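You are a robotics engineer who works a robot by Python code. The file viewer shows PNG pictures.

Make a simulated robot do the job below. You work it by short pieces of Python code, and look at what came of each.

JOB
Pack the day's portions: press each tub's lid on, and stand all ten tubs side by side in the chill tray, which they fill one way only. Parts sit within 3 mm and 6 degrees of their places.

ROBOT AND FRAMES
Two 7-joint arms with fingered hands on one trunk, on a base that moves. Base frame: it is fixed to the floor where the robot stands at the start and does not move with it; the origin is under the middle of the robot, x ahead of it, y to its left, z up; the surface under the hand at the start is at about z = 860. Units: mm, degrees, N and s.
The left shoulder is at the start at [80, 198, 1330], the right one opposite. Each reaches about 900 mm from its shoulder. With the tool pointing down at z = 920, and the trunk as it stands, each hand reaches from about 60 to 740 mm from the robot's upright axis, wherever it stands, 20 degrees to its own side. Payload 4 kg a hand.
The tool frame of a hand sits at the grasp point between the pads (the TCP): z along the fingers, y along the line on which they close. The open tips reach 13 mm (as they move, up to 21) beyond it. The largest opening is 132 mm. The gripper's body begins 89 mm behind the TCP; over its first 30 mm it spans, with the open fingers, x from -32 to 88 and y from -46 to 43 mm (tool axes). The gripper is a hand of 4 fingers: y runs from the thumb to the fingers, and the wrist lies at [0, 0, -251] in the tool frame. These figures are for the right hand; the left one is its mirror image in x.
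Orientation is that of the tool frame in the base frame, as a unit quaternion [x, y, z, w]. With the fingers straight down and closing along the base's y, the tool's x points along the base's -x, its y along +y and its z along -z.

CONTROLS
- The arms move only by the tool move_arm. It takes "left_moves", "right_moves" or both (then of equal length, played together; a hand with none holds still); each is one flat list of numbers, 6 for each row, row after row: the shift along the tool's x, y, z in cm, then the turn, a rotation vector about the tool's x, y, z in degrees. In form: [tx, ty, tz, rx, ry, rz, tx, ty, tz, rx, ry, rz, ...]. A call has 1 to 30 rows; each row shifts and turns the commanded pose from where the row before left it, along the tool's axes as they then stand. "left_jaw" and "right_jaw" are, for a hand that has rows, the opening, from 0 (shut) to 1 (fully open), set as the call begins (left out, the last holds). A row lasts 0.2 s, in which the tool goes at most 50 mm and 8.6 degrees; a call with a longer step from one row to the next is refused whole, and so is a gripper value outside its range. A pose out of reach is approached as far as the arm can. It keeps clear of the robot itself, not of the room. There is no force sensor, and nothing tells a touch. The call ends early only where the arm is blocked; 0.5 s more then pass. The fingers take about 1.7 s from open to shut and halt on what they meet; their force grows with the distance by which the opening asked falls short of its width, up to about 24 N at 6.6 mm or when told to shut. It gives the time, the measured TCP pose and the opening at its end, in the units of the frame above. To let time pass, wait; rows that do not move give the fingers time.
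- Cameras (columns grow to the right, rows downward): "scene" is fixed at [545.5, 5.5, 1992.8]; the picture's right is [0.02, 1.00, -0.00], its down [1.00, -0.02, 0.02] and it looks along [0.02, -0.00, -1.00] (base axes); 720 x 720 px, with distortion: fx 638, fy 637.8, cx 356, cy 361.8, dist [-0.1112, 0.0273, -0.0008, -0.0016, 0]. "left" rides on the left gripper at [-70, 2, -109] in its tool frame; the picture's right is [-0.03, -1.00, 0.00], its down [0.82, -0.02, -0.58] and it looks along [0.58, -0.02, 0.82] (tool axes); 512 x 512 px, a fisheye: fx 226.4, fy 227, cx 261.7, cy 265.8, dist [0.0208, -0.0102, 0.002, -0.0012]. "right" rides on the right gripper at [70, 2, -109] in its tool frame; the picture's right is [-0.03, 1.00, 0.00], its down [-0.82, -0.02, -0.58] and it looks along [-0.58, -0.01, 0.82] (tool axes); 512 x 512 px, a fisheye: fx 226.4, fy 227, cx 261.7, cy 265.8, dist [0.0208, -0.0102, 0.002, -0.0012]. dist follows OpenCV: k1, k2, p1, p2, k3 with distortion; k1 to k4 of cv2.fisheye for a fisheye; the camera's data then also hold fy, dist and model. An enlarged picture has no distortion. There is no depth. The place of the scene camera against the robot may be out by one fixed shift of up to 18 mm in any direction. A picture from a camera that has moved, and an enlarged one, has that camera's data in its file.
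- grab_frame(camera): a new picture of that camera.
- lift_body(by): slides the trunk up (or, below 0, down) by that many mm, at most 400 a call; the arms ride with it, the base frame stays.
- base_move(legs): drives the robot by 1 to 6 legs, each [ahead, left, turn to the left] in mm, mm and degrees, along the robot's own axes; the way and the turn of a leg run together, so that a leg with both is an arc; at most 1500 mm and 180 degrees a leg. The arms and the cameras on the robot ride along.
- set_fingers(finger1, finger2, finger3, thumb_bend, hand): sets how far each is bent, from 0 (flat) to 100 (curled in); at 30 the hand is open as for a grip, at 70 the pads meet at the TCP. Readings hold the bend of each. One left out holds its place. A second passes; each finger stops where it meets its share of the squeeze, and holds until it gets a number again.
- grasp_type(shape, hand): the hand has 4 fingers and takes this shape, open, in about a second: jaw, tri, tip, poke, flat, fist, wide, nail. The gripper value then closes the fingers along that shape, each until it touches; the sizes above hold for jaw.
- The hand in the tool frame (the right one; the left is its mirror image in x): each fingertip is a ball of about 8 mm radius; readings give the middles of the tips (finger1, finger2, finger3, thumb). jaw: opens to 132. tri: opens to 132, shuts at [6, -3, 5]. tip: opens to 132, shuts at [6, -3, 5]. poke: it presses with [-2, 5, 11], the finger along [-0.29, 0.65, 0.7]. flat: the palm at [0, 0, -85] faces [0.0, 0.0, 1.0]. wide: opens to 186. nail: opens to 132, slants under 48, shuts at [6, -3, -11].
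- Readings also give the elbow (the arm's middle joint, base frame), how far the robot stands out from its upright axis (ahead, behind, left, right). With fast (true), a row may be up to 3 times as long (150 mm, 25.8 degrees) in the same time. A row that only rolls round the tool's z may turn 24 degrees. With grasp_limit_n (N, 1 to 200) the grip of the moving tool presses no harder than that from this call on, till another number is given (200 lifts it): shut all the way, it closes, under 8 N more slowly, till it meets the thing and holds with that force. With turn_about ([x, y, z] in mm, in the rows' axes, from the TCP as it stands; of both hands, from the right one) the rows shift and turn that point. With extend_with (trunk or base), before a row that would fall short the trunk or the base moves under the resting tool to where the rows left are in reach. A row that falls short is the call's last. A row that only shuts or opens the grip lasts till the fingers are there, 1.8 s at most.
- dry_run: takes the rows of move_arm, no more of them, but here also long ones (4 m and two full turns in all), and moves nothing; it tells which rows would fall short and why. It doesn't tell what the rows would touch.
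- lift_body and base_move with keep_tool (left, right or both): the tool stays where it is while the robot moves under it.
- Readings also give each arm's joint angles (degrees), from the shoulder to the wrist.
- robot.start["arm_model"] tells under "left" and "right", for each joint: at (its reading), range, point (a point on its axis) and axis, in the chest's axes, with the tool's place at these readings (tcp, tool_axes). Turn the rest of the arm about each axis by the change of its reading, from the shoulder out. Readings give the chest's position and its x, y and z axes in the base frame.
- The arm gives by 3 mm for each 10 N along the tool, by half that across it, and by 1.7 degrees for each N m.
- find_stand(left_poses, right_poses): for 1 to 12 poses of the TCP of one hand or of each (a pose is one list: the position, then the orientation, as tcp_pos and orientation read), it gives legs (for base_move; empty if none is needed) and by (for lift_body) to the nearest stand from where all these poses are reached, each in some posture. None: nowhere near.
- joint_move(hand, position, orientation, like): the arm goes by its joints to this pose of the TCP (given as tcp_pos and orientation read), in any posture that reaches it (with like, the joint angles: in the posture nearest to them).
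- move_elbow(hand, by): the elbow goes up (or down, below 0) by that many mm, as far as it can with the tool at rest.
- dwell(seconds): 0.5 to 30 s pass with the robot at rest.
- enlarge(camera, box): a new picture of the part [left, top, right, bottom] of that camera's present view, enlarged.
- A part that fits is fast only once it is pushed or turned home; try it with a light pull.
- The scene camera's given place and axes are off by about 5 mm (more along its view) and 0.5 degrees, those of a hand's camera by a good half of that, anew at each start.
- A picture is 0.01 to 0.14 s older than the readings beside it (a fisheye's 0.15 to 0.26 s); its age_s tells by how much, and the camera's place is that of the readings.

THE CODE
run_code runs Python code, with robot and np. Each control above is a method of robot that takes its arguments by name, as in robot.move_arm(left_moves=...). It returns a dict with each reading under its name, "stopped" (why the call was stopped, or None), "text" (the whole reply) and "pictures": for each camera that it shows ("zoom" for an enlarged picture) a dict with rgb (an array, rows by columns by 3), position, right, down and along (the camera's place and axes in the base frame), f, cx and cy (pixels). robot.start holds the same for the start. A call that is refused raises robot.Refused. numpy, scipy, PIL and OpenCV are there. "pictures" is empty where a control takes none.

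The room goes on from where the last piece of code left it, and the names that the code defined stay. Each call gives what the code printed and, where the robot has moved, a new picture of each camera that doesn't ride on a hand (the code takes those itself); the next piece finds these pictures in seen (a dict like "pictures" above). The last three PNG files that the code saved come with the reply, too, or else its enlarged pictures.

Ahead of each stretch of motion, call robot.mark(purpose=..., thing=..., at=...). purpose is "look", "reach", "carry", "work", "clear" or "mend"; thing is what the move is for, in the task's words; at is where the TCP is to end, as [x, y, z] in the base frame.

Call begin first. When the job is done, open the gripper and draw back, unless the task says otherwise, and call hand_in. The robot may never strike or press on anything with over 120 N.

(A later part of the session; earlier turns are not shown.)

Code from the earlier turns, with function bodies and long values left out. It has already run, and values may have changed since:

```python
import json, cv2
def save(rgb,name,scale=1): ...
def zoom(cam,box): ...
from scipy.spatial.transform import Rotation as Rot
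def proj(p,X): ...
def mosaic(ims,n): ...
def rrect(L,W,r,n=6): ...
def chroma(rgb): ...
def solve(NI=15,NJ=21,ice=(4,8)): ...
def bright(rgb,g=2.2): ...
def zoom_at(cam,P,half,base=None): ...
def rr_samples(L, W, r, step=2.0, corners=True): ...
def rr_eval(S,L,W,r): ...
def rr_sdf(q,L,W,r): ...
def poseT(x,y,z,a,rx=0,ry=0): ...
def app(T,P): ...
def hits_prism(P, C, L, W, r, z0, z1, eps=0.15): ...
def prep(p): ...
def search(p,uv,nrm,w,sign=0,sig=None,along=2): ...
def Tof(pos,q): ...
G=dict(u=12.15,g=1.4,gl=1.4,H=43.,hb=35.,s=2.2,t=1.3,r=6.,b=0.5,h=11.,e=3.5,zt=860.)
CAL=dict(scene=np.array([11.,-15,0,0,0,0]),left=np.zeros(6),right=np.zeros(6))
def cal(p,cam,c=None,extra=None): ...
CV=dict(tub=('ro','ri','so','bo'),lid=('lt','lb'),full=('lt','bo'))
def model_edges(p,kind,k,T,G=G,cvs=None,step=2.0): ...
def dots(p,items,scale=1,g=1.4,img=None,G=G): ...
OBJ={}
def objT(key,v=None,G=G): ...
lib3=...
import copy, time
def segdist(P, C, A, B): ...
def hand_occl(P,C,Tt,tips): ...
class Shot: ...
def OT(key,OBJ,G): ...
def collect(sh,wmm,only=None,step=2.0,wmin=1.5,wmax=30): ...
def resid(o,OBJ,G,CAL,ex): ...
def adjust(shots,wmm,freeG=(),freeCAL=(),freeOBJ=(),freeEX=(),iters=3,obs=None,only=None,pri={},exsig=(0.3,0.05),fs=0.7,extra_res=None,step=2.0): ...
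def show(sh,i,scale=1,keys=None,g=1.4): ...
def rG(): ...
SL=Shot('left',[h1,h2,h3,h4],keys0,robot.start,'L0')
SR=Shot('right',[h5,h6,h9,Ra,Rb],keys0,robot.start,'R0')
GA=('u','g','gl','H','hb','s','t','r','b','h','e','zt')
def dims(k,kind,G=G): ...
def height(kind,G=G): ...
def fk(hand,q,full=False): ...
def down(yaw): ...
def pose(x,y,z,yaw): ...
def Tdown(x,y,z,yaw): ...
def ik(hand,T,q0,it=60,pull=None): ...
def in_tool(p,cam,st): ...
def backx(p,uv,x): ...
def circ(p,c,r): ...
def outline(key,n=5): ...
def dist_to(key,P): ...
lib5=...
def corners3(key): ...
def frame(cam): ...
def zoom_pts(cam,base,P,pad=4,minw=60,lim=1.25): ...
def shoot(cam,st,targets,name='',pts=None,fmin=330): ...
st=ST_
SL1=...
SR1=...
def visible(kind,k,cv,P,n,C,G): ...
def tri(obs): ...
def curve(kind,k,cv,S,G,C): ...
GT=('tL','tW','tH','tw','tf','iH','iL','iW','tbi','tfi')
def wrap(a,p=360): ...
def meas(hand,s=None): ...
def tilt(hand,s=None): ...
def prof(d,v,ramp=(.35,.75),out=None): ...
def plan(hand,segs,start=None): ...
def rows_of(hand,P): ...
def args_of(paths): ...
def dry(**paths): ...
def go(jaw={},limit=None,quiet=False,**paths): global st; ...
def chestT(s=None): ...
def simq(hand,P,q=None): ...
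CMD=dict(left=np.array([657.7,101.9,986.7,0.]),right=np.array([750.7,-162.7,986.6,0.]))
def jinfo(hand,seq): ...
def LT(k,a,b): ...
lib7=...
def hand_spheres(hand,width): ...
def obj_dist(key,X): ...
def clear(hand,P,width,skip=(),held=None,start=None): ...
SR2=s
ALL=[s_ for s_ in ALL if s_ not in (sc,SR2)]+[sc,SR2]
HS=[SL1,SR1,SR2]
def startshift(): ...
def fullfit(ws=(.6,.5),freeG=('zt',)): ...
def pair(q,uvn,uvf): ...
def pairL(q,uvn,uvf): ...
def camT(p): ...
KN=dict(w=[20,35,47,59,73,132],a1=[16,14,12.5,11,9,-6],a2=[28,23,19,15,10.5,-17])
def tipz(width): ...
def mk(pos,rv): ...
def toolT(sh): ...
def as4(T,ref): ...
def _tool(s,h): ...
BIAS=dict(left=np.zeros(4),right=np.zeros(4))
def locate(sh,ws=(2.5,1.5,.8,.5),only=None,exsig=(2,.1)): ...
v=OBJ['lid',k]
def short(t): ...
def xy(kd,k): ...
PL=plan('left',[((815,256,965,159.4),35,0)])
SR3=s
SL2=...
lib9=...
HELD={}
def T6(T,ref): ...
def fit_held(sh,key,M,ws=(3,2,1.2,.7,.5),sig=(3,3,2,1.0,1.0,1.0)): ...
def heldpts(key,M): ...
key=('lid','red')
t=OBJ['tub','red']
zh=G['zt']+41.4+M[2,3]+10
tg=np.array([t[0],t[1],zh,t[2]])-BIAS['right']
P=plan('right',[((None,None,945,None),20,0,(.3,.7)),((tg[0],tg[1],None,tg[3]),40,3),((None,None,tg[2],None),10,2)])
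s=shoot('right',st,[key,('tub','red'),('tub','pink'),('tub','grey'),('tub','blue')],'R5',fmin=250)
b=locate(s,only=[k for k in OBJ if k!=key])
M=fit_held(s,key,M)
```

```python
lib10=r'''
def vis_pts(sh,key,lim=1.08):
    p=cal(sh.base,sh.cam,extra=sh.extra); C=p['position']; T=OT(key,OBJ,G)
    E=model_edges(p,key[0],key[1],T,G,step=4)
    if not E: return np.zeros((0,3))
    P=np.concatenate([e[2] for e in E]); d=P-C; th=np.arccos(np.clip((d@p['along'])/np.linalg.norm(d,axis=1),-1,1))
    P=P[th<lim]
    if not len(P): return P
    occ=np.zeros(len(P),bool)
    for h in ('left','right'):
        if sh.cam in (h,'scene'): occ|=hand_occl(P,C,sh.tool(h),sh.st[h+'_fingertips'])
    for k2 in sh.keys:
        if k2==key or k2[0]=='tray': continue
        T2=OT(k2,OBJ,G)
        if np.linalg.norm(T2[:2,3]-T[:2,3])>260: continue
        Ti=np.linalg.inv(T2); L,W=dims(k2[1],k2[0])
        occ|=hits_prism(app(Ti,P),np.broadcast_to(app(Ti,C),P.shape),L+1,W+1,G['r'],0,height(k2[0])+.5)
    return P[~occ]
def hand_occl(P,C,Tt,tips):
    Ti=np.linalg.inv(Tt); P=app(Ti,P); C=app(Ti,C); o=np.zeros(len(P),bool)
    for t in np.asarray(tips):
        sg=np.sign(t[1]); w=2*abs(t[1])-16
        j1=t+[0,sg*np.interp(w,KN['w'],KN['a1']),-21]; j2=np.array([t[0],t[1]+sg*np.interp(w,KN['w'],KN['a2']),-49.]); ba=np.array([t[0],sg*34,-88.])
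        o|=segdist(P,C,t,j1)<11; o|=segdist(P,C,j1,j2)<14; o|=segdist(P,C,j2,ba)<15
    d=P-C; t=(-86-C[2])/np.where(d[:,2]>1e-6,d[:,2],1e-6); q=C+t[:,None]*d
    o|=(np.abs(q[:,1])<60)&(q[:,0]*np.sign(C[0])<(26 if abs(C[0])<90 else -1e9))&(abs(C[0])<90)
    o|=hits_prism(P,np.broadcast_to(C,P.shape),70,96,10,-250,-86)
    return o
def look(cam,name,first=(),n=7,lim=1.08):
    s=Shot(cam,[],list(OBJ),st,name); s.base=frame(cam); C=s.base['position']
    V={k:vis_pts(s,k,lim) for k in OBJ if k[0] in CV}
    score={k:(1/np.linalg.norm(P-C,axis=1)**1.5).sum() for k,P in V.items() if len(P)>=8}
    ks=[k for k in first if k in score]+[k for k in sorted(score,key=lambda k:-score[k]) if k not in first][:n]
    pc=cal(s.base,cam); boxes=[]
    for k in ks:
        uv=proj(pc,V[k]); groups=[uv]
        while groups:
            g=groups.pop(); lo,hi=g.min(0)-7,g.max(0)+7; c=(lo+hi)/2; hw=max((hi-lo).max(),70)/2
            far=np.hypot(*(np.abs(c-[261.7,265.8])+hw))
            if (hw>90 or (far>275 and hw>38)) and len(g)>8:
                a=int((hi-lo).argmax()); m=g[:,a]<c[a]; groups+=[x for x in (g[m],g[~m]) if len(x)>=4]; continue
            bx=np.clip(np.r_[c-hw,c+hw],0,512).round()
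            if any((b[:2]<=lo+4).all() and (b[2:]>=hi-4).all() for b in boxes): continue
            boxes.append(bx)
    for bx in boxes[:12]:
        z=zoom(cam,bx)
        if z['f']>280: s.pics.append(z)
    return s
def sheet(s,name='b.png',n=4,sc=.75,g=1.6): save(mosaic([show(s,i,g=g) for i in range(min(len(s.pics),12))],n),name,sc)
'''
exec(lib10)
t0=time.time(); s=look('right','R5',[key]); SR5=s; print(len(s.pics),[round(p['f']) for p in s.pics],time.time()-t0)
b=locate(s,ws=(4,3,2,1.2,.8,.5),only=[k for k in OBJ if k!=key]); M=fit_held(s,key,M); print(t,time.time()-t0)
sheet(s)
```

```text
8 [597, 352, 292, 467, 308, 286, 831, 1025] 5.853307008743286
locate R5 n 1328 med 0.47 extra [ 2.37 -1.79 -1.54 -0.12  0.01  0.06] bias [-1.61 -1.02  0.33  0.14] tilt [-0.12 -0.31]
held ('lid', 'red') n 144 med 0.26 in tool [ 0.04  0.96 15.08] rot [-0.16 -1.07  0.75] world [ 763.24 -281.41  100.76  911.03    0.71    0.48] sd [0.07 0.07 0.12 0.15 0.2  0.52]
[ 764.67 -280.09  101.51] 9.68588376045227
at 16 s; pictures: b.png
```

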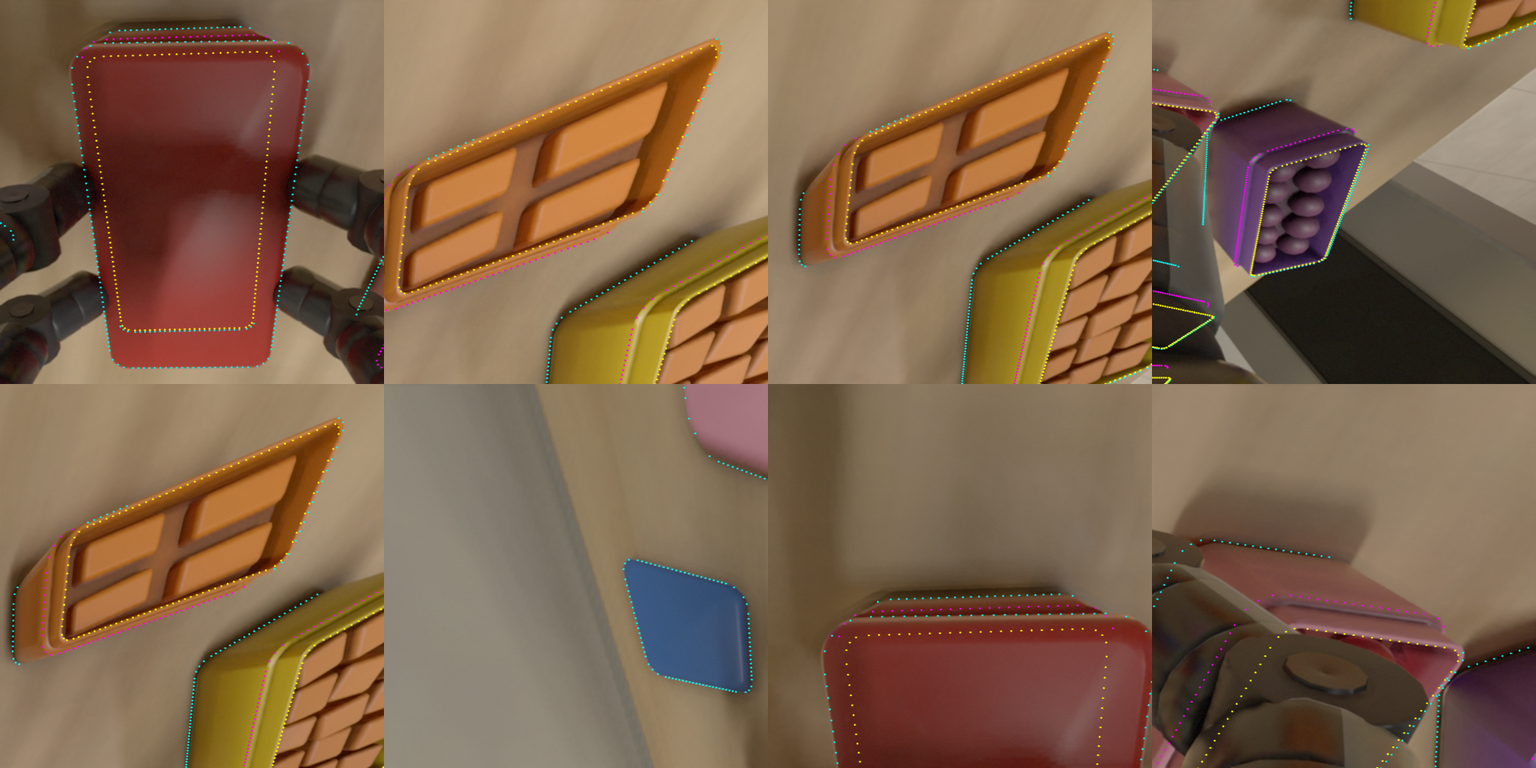

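```python
lib11=r'''
VER=[0]
def live(): return [k for k in OBJ if len(k)==2]
def retire(key,val=None):
    VER[0]+=1; nk=key+(VER[0],); OBJ[nk]=np.array(OBJ[key] if val is None else val,float)
    for s_ in ALL:
        if key in s_.keys: s_.keys=[nk if k==key else k for k in s_.keys]
        if key in s_.skip: s_.skip.add(nk)
    return nk
'''
exec(lib11)
exec(lib10.replace("list(OBJ),st","live(),st").replace("for k in OBJ if k[0] in CV","for k in live() if k[0] in CV"))
exec(lib7.split('def clear')[1].join(['def clear','']).replace("for k in OBJ if k not in skip","for k in live() if k not in skip"))
exec(lib5.replace("list(OBJ),st","live(),st"))
for s_ in (SL,SR,SL1,SR1): s_.keys=[k for k in s_.keys if k!=key]
ALL.append(SL2); HS.append(SL2)
retire(key,[790.5,2.6,72.3])
locate(SL2,ws=(3,2,1,.6))
ALL.append(SR5); HS.append(SR5); SR5.skip.add(key)
def startshift(): return np.concatenate([(SL.extra-SR.extra)[:3]/1.2]+[s_.extra[:3]/1.0 for s_ in HS])
def fullfit(ws=(.6,.5),freeG=('zt',)):
    for w in ws:
        r=adjust(ALL,w,freeG=freeG,freeCAL=CAL,freeOBJ=[k for k in OBJ if k[0] in CV and k not in [h[0] for h in HOLD.values()]],freeEX=[SL,SR]+HS,exsig=(3,.1),iters=2,extra_res=startshift,step=3)
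    print(r['n'],round(r['med'],2),'zt',round(G['zt'],2),CAL); print([s_.extra for s_ in [SL,SR]+HS]); return r
HOLD={'right':(key,M)}
t0=time.time(); r=fullfit(freeG=GA+GT); print(rG(),time.time()-t0)
for s_ in (SR2,SR3,SR5): print(toolT(s_)[:3,3])
SR5.skip.discard(key); M=fit_held(SR5,key,M); M_=fit_held(SR5,key,M*1,sig=(3,3,2,1,.05,.05)); SR5.skip.add(key); print(OBJ['tub','red'])
z=zoom('right',[205,135,335,265]); SR5.pics.append(z); save(show(SR5,-1,2,g=2),'a.png')
```

```text
locate L2 n 826 med 0.5 extra [ 1.74 -1.59  0.91 -0.04  0.03 -0.05] bias [-1.21  0.95 -0.25 -0.06] tilt [-0.13 -0.23]
10611 0.34 zt 859.18 {'scene': array([ 10.84, -14.75, -12.93,  -0.36,  -0.17,   0.21]), 'left': array([-0.68, -0.12,  0.28,  0.32, -0.02,  0.13]), 'right': array([-1.57, -0.48, -1.22, -0.13, -0.05,  0.11])}
[array([ 1.05, -0.24, -0.43, -0.08, -0.01,  0.  ]), array([ 1.28, -0.34,  0.24,  0.05,  0.  ,  0.03]), array([ 0.01, -0.26, -0.26, -0.  , -0.03,  0.01]), array([-1.  ,  0.13,  1.16, -0.04, -0.1 , -0.06]), array([-0.78,  1.19, -0.38, -0.03, -0.02,  0.01]), array([ 0.91, -0.13, -0.11,  0.02,  0.02, -0.05]), array([-0.14, -0.34,  0.66, -0.07,  0.04, -0.03]), array([ 0.69, -0.45, -0.94, -0.06, -0.02,  0.06])]
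{'u': 12.0, 'g': 1.29, 'gl': 1.06, 'H': 41.37, 'hb': 32.53, 's': 2.16, 't': 0.9, 'r': 7.18, 'b': 1.25, 'h': 10.14, 'e': 4.01, 'zt': 859.18, 'tL': 252.86, 'tW': 180.57, 'tH': 36.43, 'tw': 4.5, 'tf': 17.14, 'tr': 3.0, 'iH': 57.08, 'iL': 95.0, 'iW': 46.88, 'ir': 3.0, 'tbi': 0.74, 'tfi': 2.7} 26.73682999610901
[789.96 -87.11 905.7 ]
[789.74   3.77 874.46]
[ 762.59 -279.64  926.77]
held ('lid', 'red') n 144 med 0.26 in tool [ 1.18  1.38 15.33] rot [-0.15 -1.    0.82] world [ 761.45 -281.14  100.68  911.45    0.7     0.42] sd [0.07 0.07 0.12 0.15 0.2  0.51]
held ('lid', 'red') n 144 med 0.26 in tool [ 1.18  1.38 15.34] rot [-0.15 -1.    0.82] world [ 761.45 -281.14  100.68  911.44    0.7     0.42] sd [0.07 0.07 0.12 0.14 0.05 0.05]
[ 762.79 -279.72  101.44]
at 16 s; pictures: a.png
```

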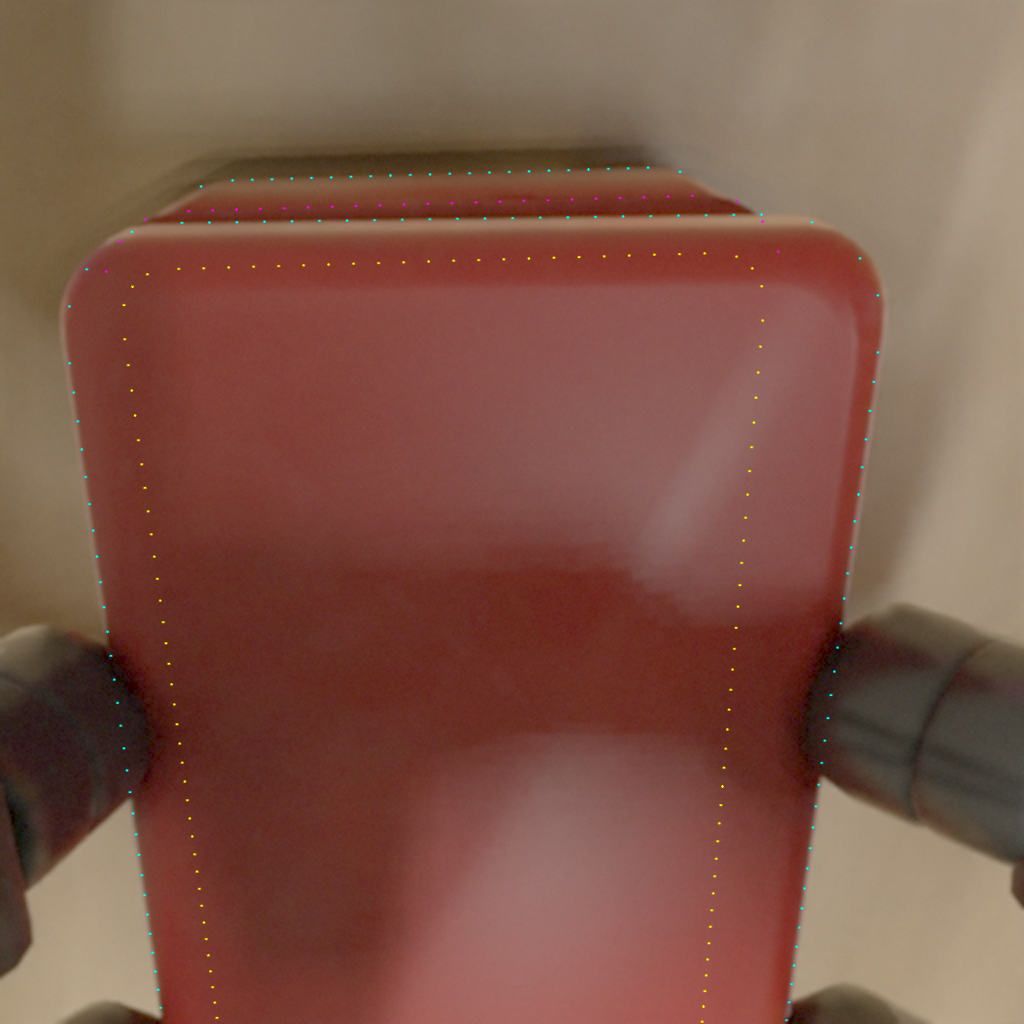

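```python
t=OBJ['tub','red']; o=OBJ[key]; d=np.array([t[0]-o[0],t[1]-o[1],G['zt']+G['hb']-o[3],wrap(t[2]-o[2],180)]); print(d)
c0=CMD['right'].copy(); BIAS['right']=as4(toolT(SR5),c0[3])-c0
P=[c0+d*[.7,.7,0,.7]+[0,0,-3,0],c0+d*[1,1,0,1]+[0,0,-7,0],c0+d*[1,1,0,1]+[0,0,-9.5,0]]+[c0+d+[0,0,z,0] for z in (8,6,4,2,0)]
robot.mark(purpose='work',thing='red lid',at=list((c0+d)[:3]))
go(right=P)
def check_lid(hand,key,M,name):
    OBJ[key]=T6(Tdown(*(CMD[hand]+BIAS[hand]))@M,OBJ[key][2])
    s=look(hand,name,[key],n=5); tk=('tub',key[1])
    b=locate(s,ws=(3,2,1.2,.7,.5),only=[k for k in live() if k not in(key,tk)]); M2=fit_held(s,key,M,sig=(3,3,2,3,2,1))
    t=OBJ[tk]; o=OBJ[key]
    print('lid - tub',np.array([o[0]-t[0],o[1]-t[1],o[3]-G['zt']-G['hb'],wrap(o[2]-t[2],180)]).round(2),'hand deflection',(b-BIAS[hand]).round(2))
    return s,M2,b
s,M2,b=check_lid('right',key,M,'R6'); sheet(s)
z=zoom('right',[205,135,335,265]); s.pics.append(z); save(show(s,-1,2,g=2),'a.png')
```

```text
[  1.34   1.41 -19.72   0.76]
right rows 8 cmd [ 767.2 -278.7  906.1  102.1] off [-2.05 -0.83  2.34 -0.26] tilt [-0.14 -0.18] w 51.1 q [  3 -27  80  53 130 134 -65] zc 1334.7
locate R6 n 1009 med 0.48 extra [ 0.44 -1.41  1.3   0.02 -0.07  0.08] bias [-2.29 -0.13  2.85 -0.17] tilt [ 0.   -0.25]
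held ('lid', 'red') n 40 med 0.23 in tool [ 0.66  1.44 15.47] rot [-0.17 -1.02  0.74] world [ 763.58 -279.8   101.21  893.45    0.72    0.37] sd [0.51 0.35 0.73 1.19 1.65 0.69]
lid - tub [ 0.79 -0.08  1.73 -0.23] hand deflection [ 0.93 -0.57  1.86 -0.31]
at 18 s; pictures: scene, b.png, a.png
```

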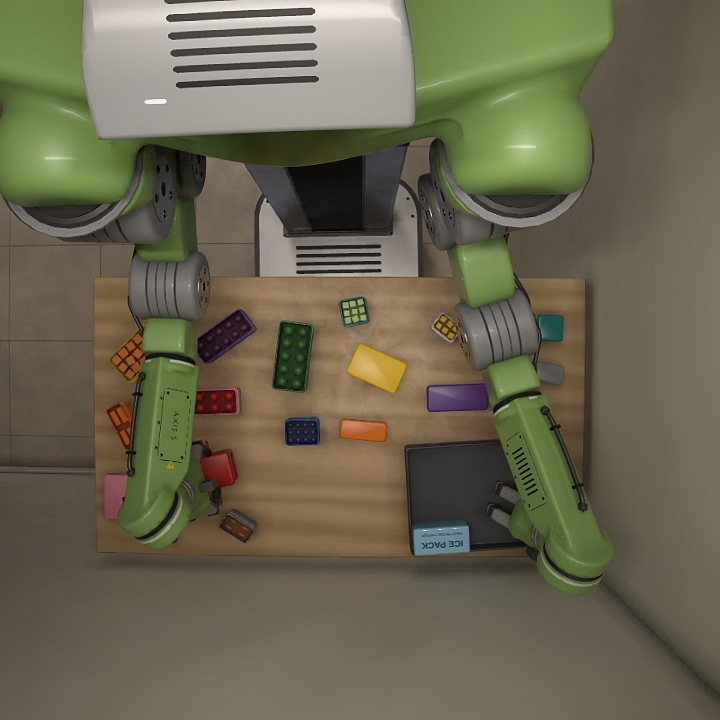

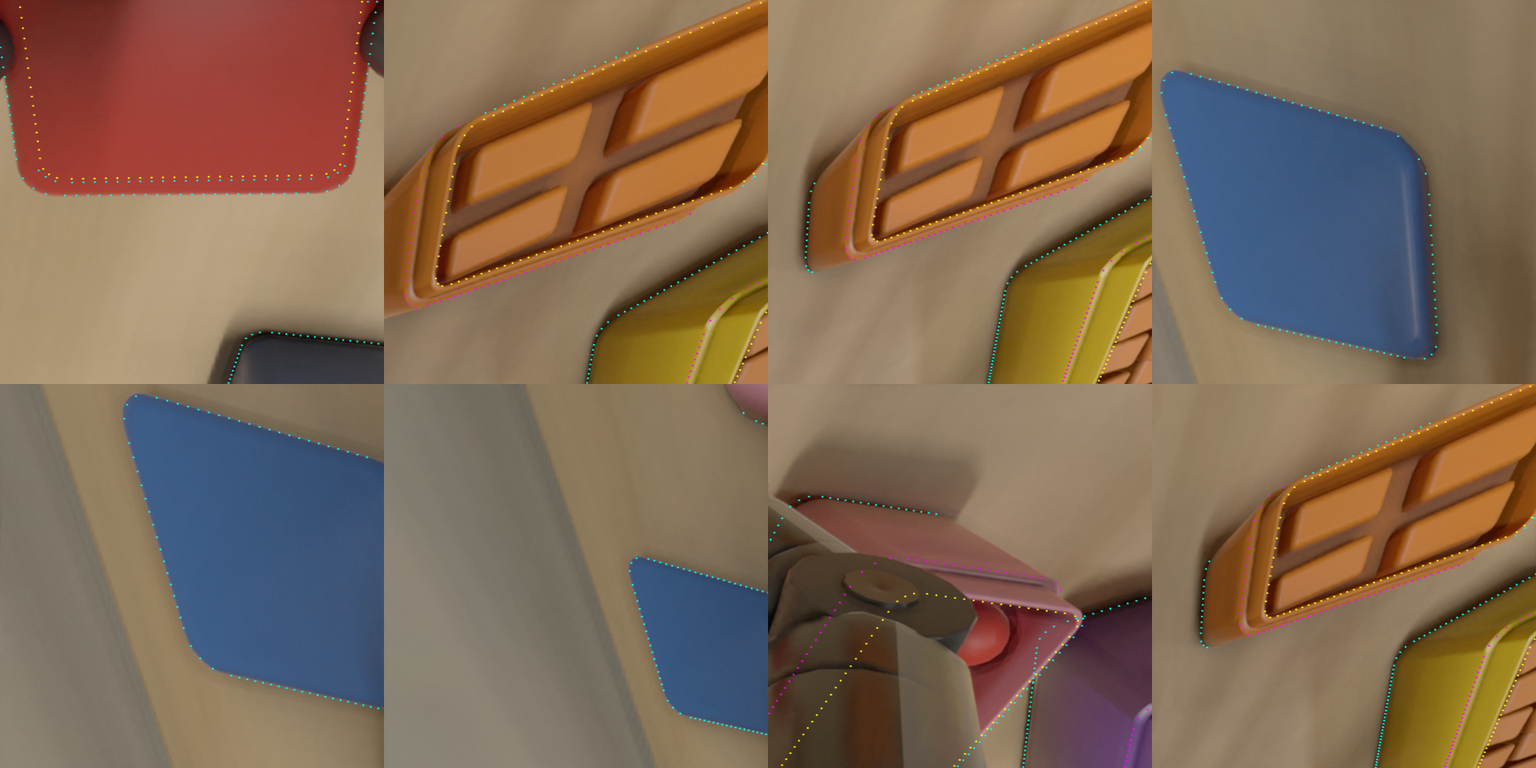

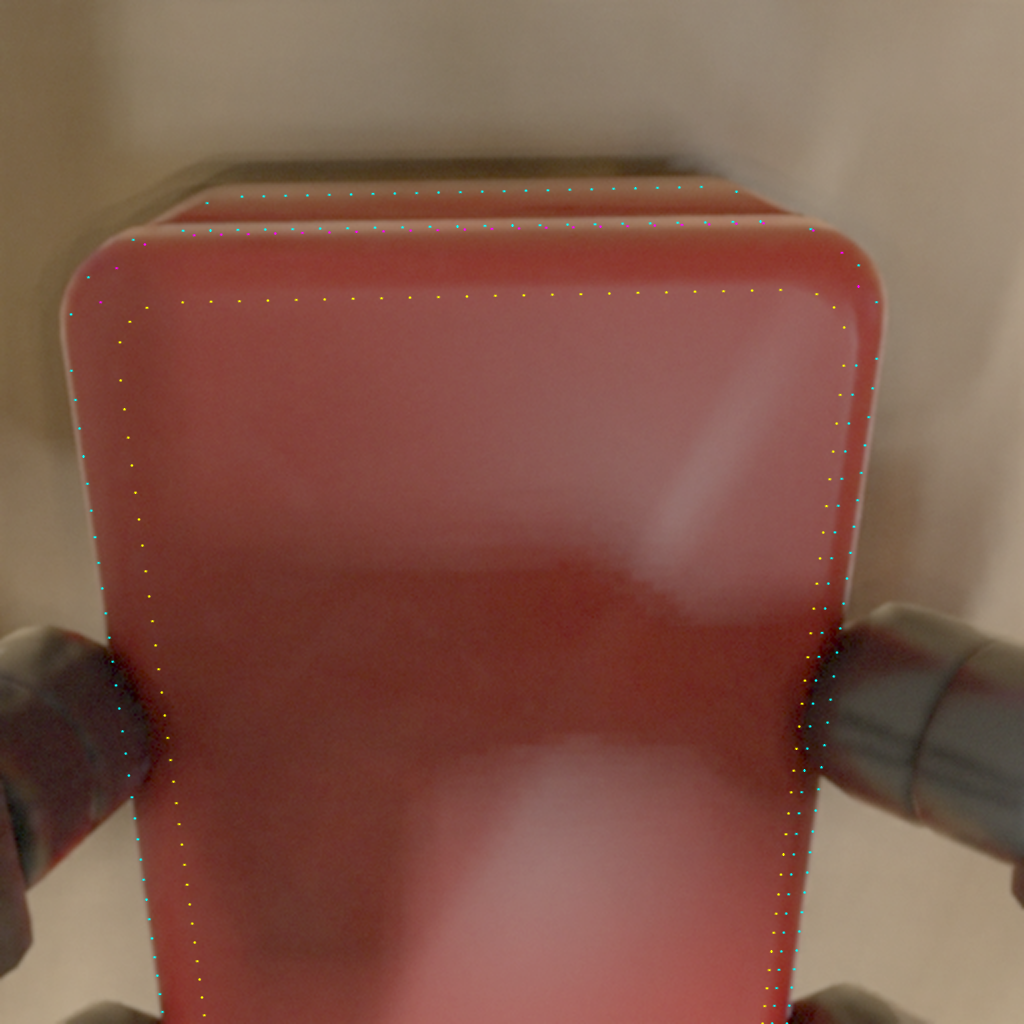

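```python
exec(lib3.split('def collect')[1].split('CW=dict')[0].join(['def collect','']).replace("if k2==key: continue","if k2==key or (key[0]=='lid' and k2[0]=='tub' and k2[1]==key[1]): continue"))
exec(lib10.replace("list(OBJ),st","live(),st").replace("for k in OBJ if k[0] in CV","for k in live() if k[0] in CV").replace("if k2==key or k2[0]=='tray'","if k2==key or k2[0]=='tray' or (key[0]=='lid' and k2[0]=='tub' and k2[1]==key[1])"))
s.pics.append(zoom('right',[180,140,350,320]))
M2=fit_held(s,key,M); print(OBJ[key][3]-G['zt']-G['hb'])
def seam(cam,k,half=20):
    base=frame(cam); u,v=proj(cal(base,cam),[*OBJ['tub',k][:2],890]); return zoom(cam,[u-half,v-half,u+half,v+half])
z1=seam('left','red',16); z2=zoom('scene',[205,440,250,485])
save(np.concatenate([cv2.resize(bright(z1['rgb'],1.8),(720,720),interpolation=cv2.INTER_CUBIC),bright(z2['rgb'],1.8)],1),'a.png')
```

```text
held ('lid', 'red') n 205 med 0.34 in tool [ 1.11  1.41 15.35] rot [-0.18 -1.35  0.76] world [ 763.71 -280.24  101.2   893.56    1.04    0.45] sd [0.04 0.07 0.07 0.13 0.16 0.27]
1.8482840982473334
Traceback (most recent call last):
  File "code41", line 8, in <module>
    z1=seam('left','red',16); z2=zoom('scene',[205,440,250,485])
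  File "code41", line 7, in seam
    base=frame(cam); u,v=proj(cal(base,cam),[*OBJ['tub',k][:2],890]); return zoom(cam,[u-half,v-half,u+half,v+half])
                                                                             ~~~~^^^^^^^^^^^^^^^^^^^^^^^^^^^^^^^^^^^
  File "code3", line 3, in zoom
    return robot.enlarge(camera=cam, box=[int(b) for b in box])['pictures']['zoom']
           ~~~~~~~~~~~~~^^^^^^^^^^^^^^^^^^^^^^^^^^^^^^^^^^^^^^^
Refused: -3 is not a number from 0 to 512
at 18 s; pictures: 208_zoom.png
```

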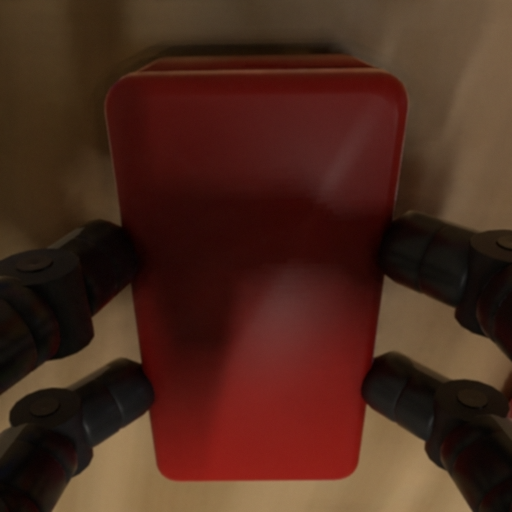

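```python
z2=zoom('scene',[200,435,255,490])
cpress=CMD['right'].copy(); BIAS['right'][:2]=b[:2]; BIAS['right'][3]=b[3]
go(right=[cpress+[0,0,-2,0],cpress+[0,0,-4,0]])
s,M3,b=check_lid('right',key,M2,'R7')
z3=zoom('scene',[200,435,255,490])
save(np.concatenate([bright(z2['rgb'],1.8),bright(z3['rgb'],1.8)],1),'a.png')
z=zoom('right',[205,135,335,265]); s.pics.append(z); save(show(s,-1,2,g=2),'b.png')
```

```text
right rows 2 cmd [ 767.2 -278.7  902.1  102.1] off [-1.45 -1.03  6.74 -0.26] tilt [ 0.11 -0.23] w 51.1 q [  3 -27  79  53 130 134 -65] zc 1334.3
locate R7 n 577 med 0.3 extra [ 0.76  0.56  0.27 -0.01  0.05 -0.07] bias [-2.    0.08  5.27 -0.16] tilt [ 0.04 -0.28]
held ('lid', 'red') n 103 med 0.18 in tool [ 1.1   1.44 15.14] rot [-0.12 -1.04  0.82] world [ 763.99 -280.03  101.13  892.19    0.71    0.28] sd [0.08 0.12 0.13 0.21 0.27 0.51]
lid - tub [ 1.2  -0.31  0.48 -0.31] hand deflection [0.3  0.21 4.28 0.  ]
at 18 s; pictures: scene, a.png, b.png
```

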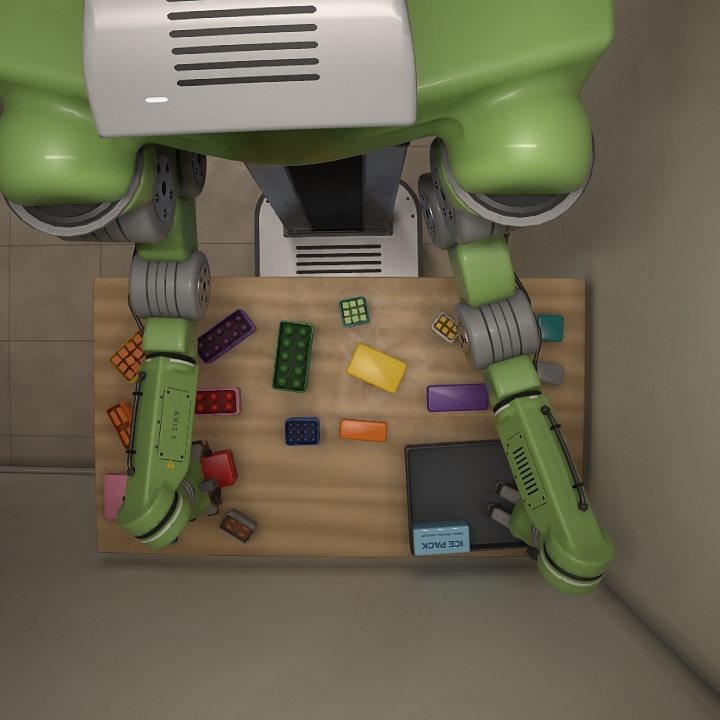

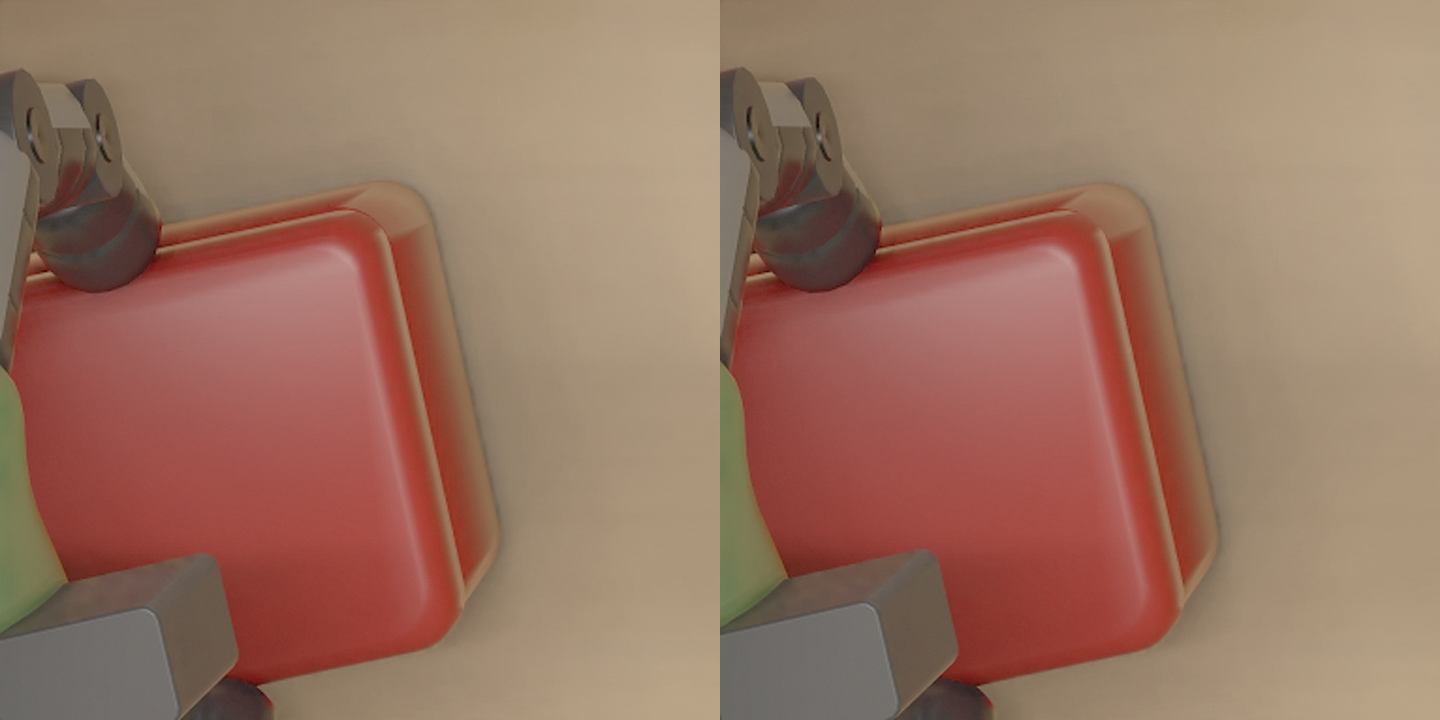

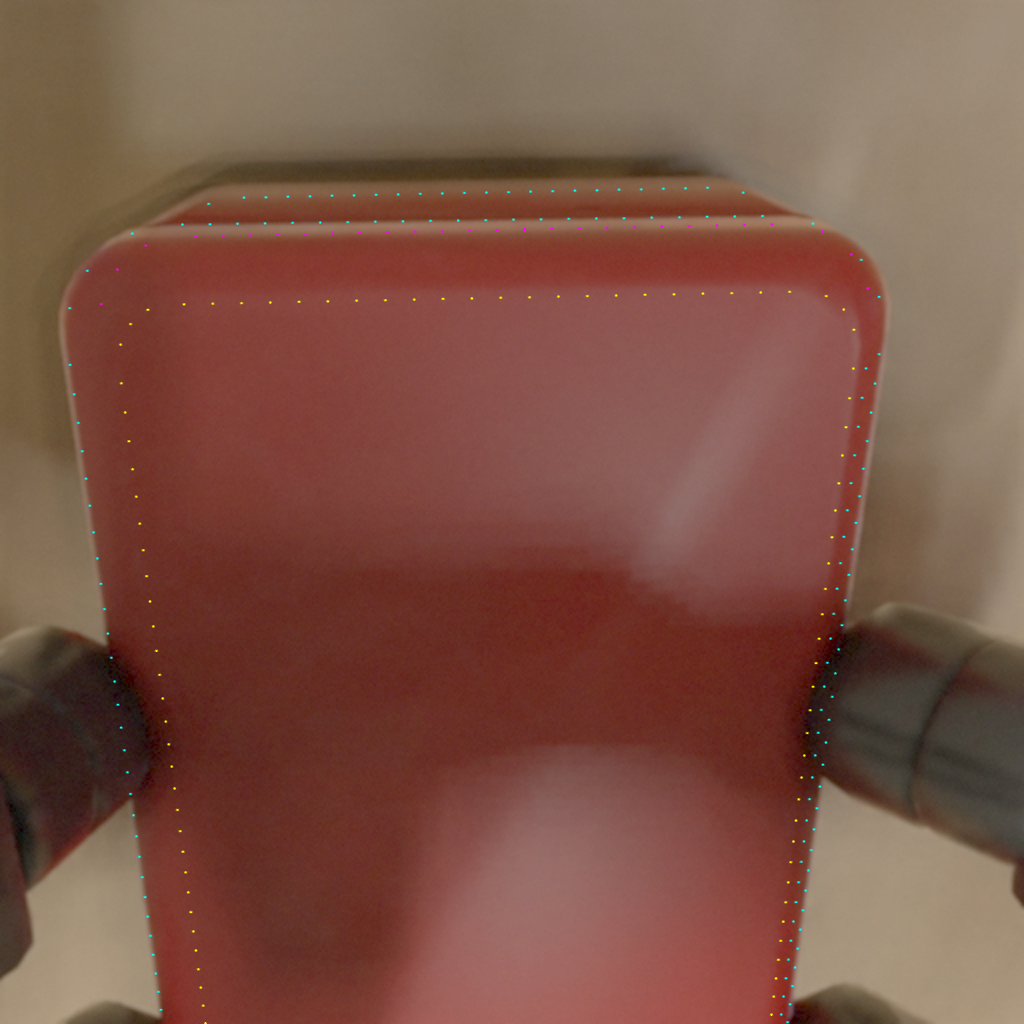

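```python
zb=zoom('right',[205,135,335,265])
go(right=[cpress+[0,0,-6,0]])
zc=zoom('right',[205,135,335,265]); z4=zoom('scene',[200,435,255,490])
go(right=[cpress+[0,0,z_,0] for z_ in (-2,2,5,7)])
zd=zoom('right',[205,135,335,265]); z5=zoom('scene',[200,435,255,490])
save(np.concatenate([bright(z4['rgb'],1.8),bright(z5['rgb'],1.8)],1),'a.png')
save(np.concatenate([bright(z_['rgb'][40:200],2) for z_ in (zb,zc,zd)],0),'b.png',2.2)
```

```text
right rows 1 cmd [ 767.2 -278.7  900.1  102.1] off [-0.95  0.27  7.24 -0.26] tilt [ 0.11 -0.23] w 51.0 q [  3 -27  79  53 130 134 -64] zc 1335.1
right rows 4 cmd [ 767.2 -278.7  913.1  102.1] off [-1.75 -0.03  1.84 -0.19] tilt [-0.14 -0.18] w 51.0 q [  3 -27  81  53 129 135 -66] zc 1334.3
at 20 s; pictures: scene, a.png, b.png
```

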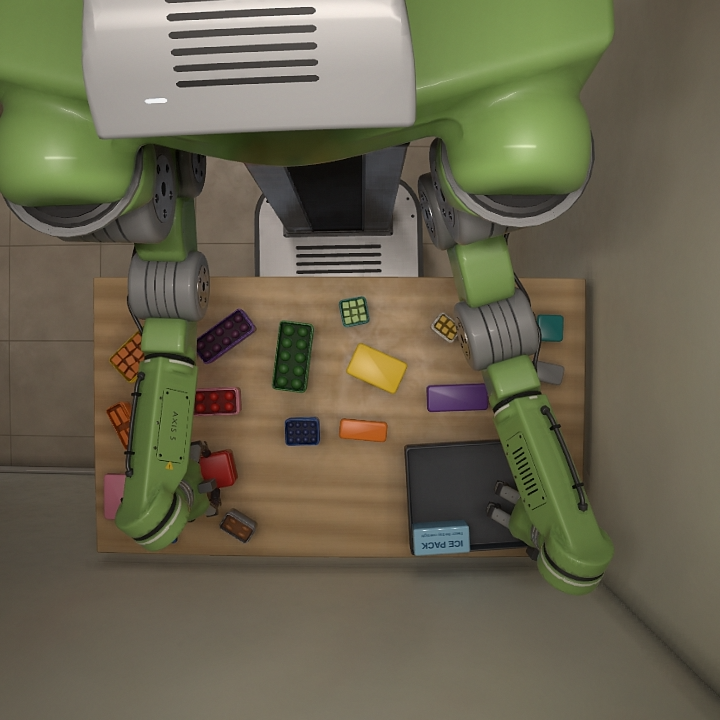

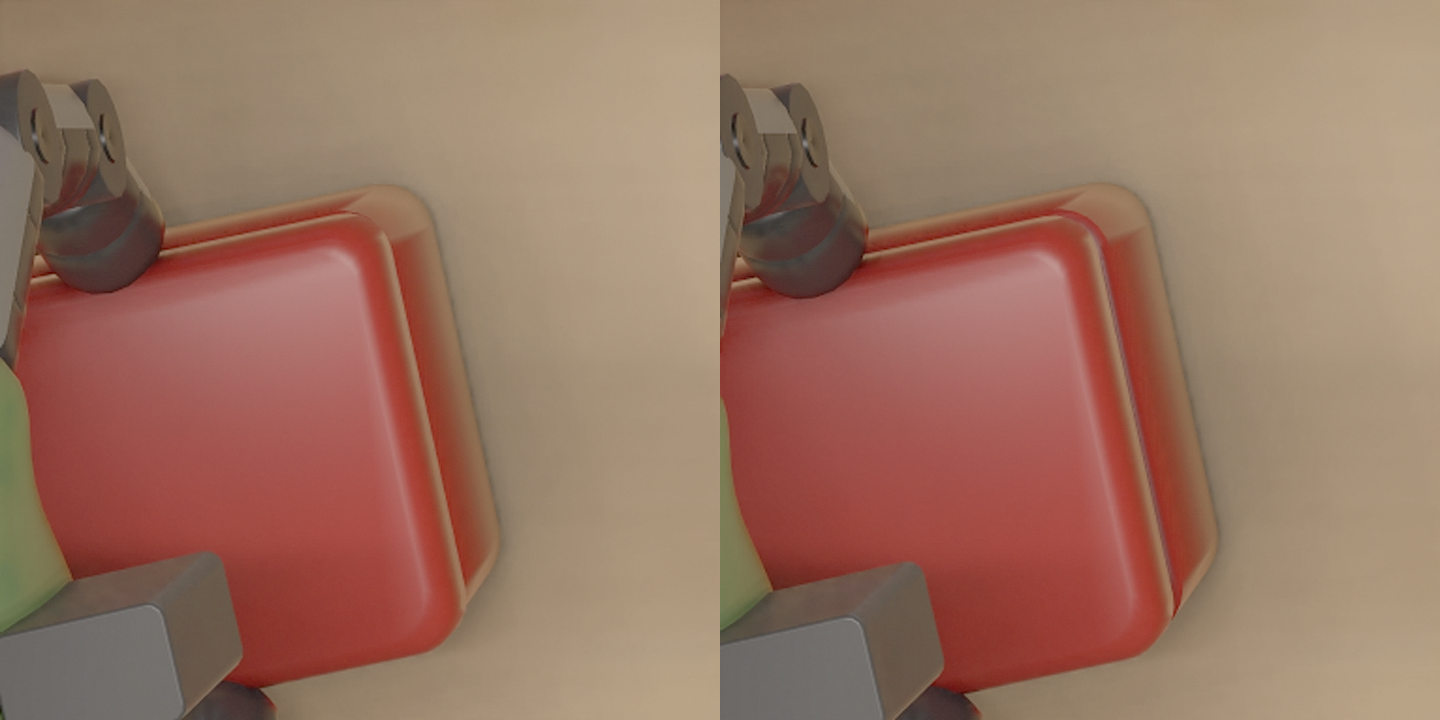

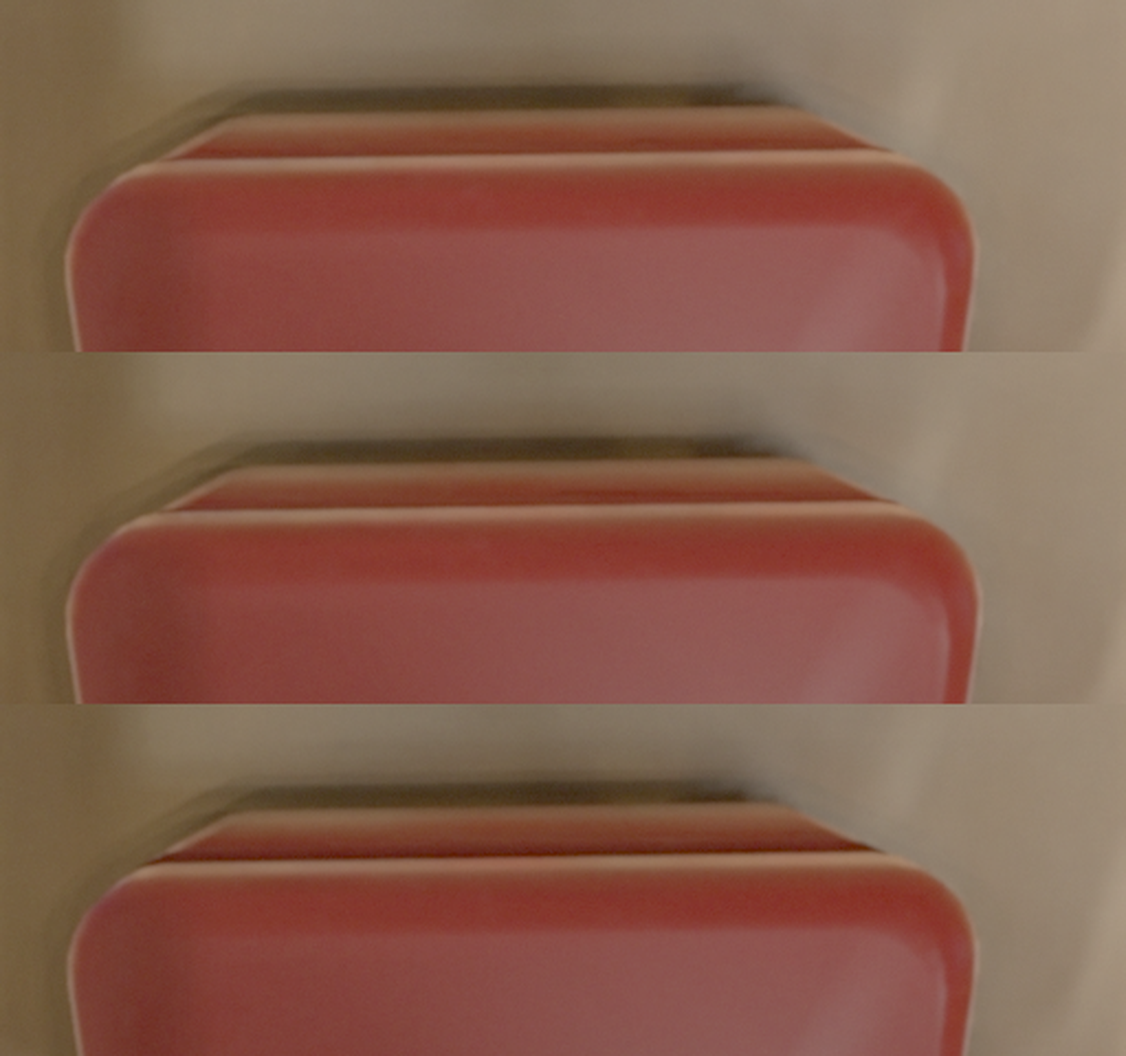

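```python
go(right=[cpress+[0,0,z_,0] for z_ in (4,1,-2,-5,-8,-10,-10)])
s,M3,b=check_lid('right',key,M2,'R8')
z6=zoom('scene',[200,435,255,490]); ze=zoom('right',[205,135,335,265])
save(np.concatenate([bright(z4['rgb'],1.8),bright(z6['rgb'],1.8)],1),'a.png')
save(np.concatenate([bright(z_['rgb'][40:],2) for z_ in (zc,ze)],1),'b.png',1.5)
print(st['right_fingertips'])
```

```text
right rows 7 cmd [ 767.2 -278.7  896.1  102.1] off [ 0.65  0.37 10.24 -0.19] tilt [ 0.37 -0.45] w 51.0 q [  3 -26  78  53 130 133 -64] zc 1334.7
locate R8 n 560 med 0.32 extra [-0.67  0.87  0.73 -0.01 -0.03 -0.02] bias [-1.53  0.24  9.96 -0.22] tilt [ 0.32 -0.37]
held ('lid', 'red') n 208 med 0.18 in tool [ 1.14  1.59 13.89] rot [-0.19 -1.18  0.86] world [ 764.38 -279.96  101.05  892.13    0.76    0.1 ] sd [0.05 0.08 0.09 0.15 0.19 0.38]
lid - tub [ 1.59 -0.24  0.41 -0.39] hand deflection [ 0.76  0.36  8.97 -0.05]
[[17.7, 36.8, 5.9], [-18.7, 34.6, 4.5], [-18.2, -32.8, 5.8], [18.7, -32.4, 5.4]]
at 21 s; pictures: scene, a.png, b.png
```

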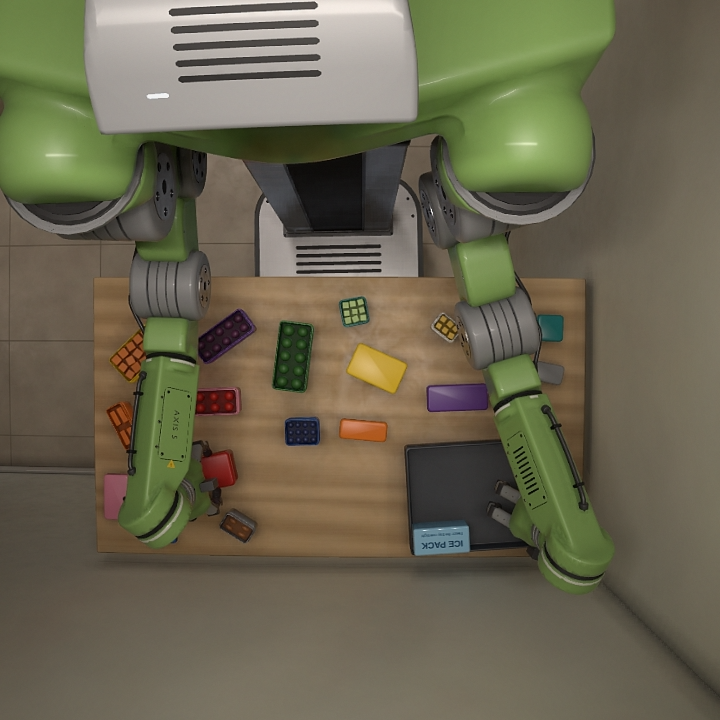

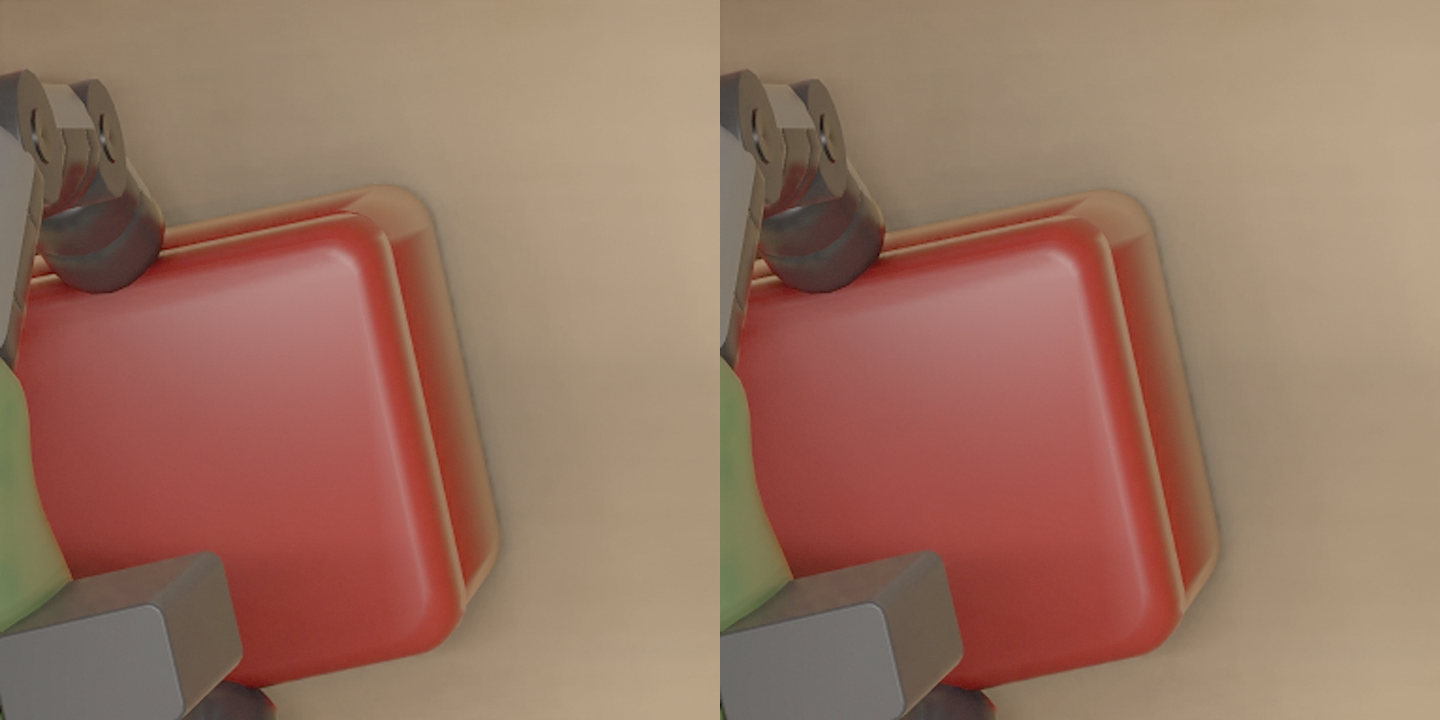

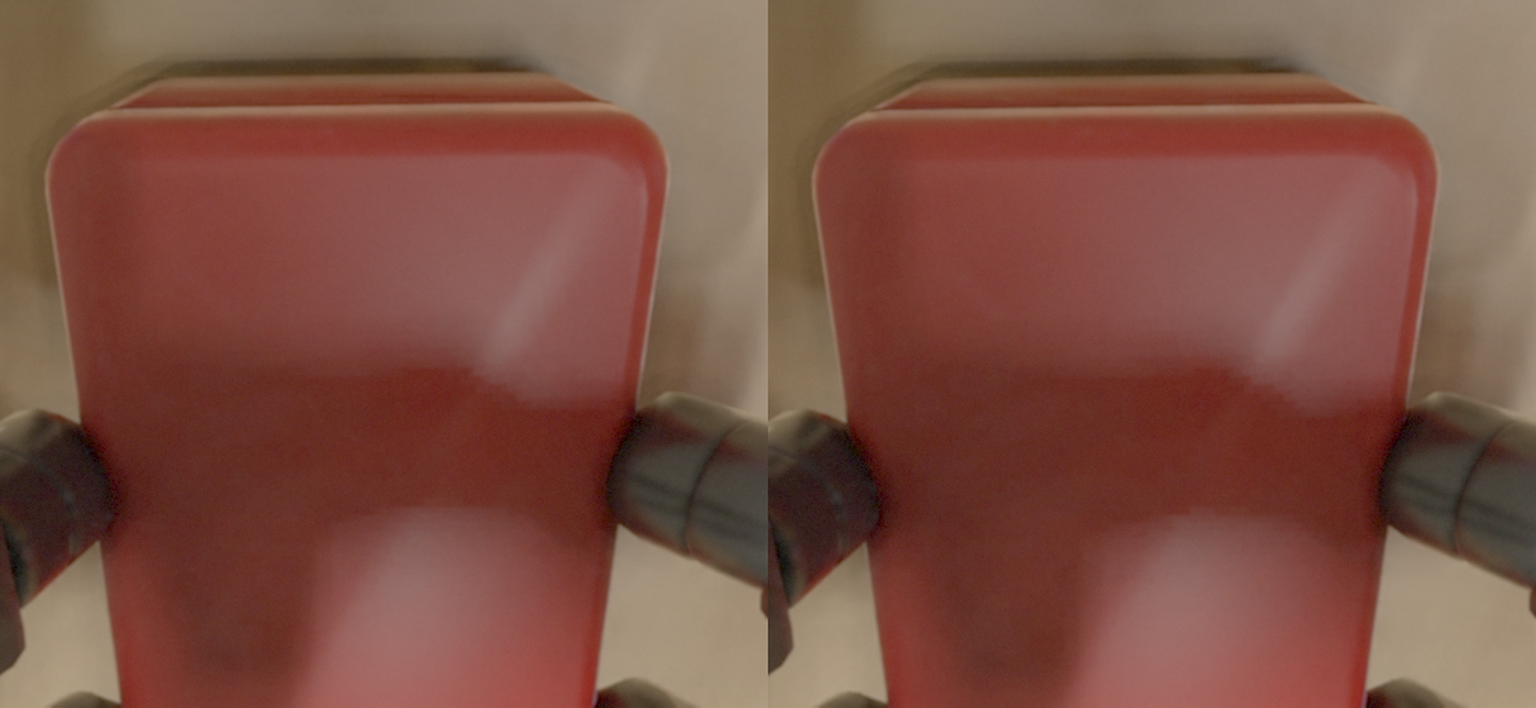

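```python
go(right=[cpress+[0,0,z_,0] for z_ in (-5,0,4,6)])
zd=zoom('right',[205,135,335,265]); z5=zoom('scene',[200,435,255,490])
save(np.concatenate([bright(z6['rgb'],1.8),bright(z5['rgb'],1.8)],1),'a.png')
save(np.concatenate([bright(z_['rgb'][40:200],2) for z_ in (ze,zd)],0),'b.png',2.2)
```

```text
right rows 4 cmd [ 767.2 -278.7  912.1  102.1] off [-3.05 -0.83  1.74 -0.19] tilt [-0.22 -0.27] w 51.0 q [  3 -27  80  53 129 135 -66] zc 1335.2
at 23 s; pictures: scene, a.png, b.png
```

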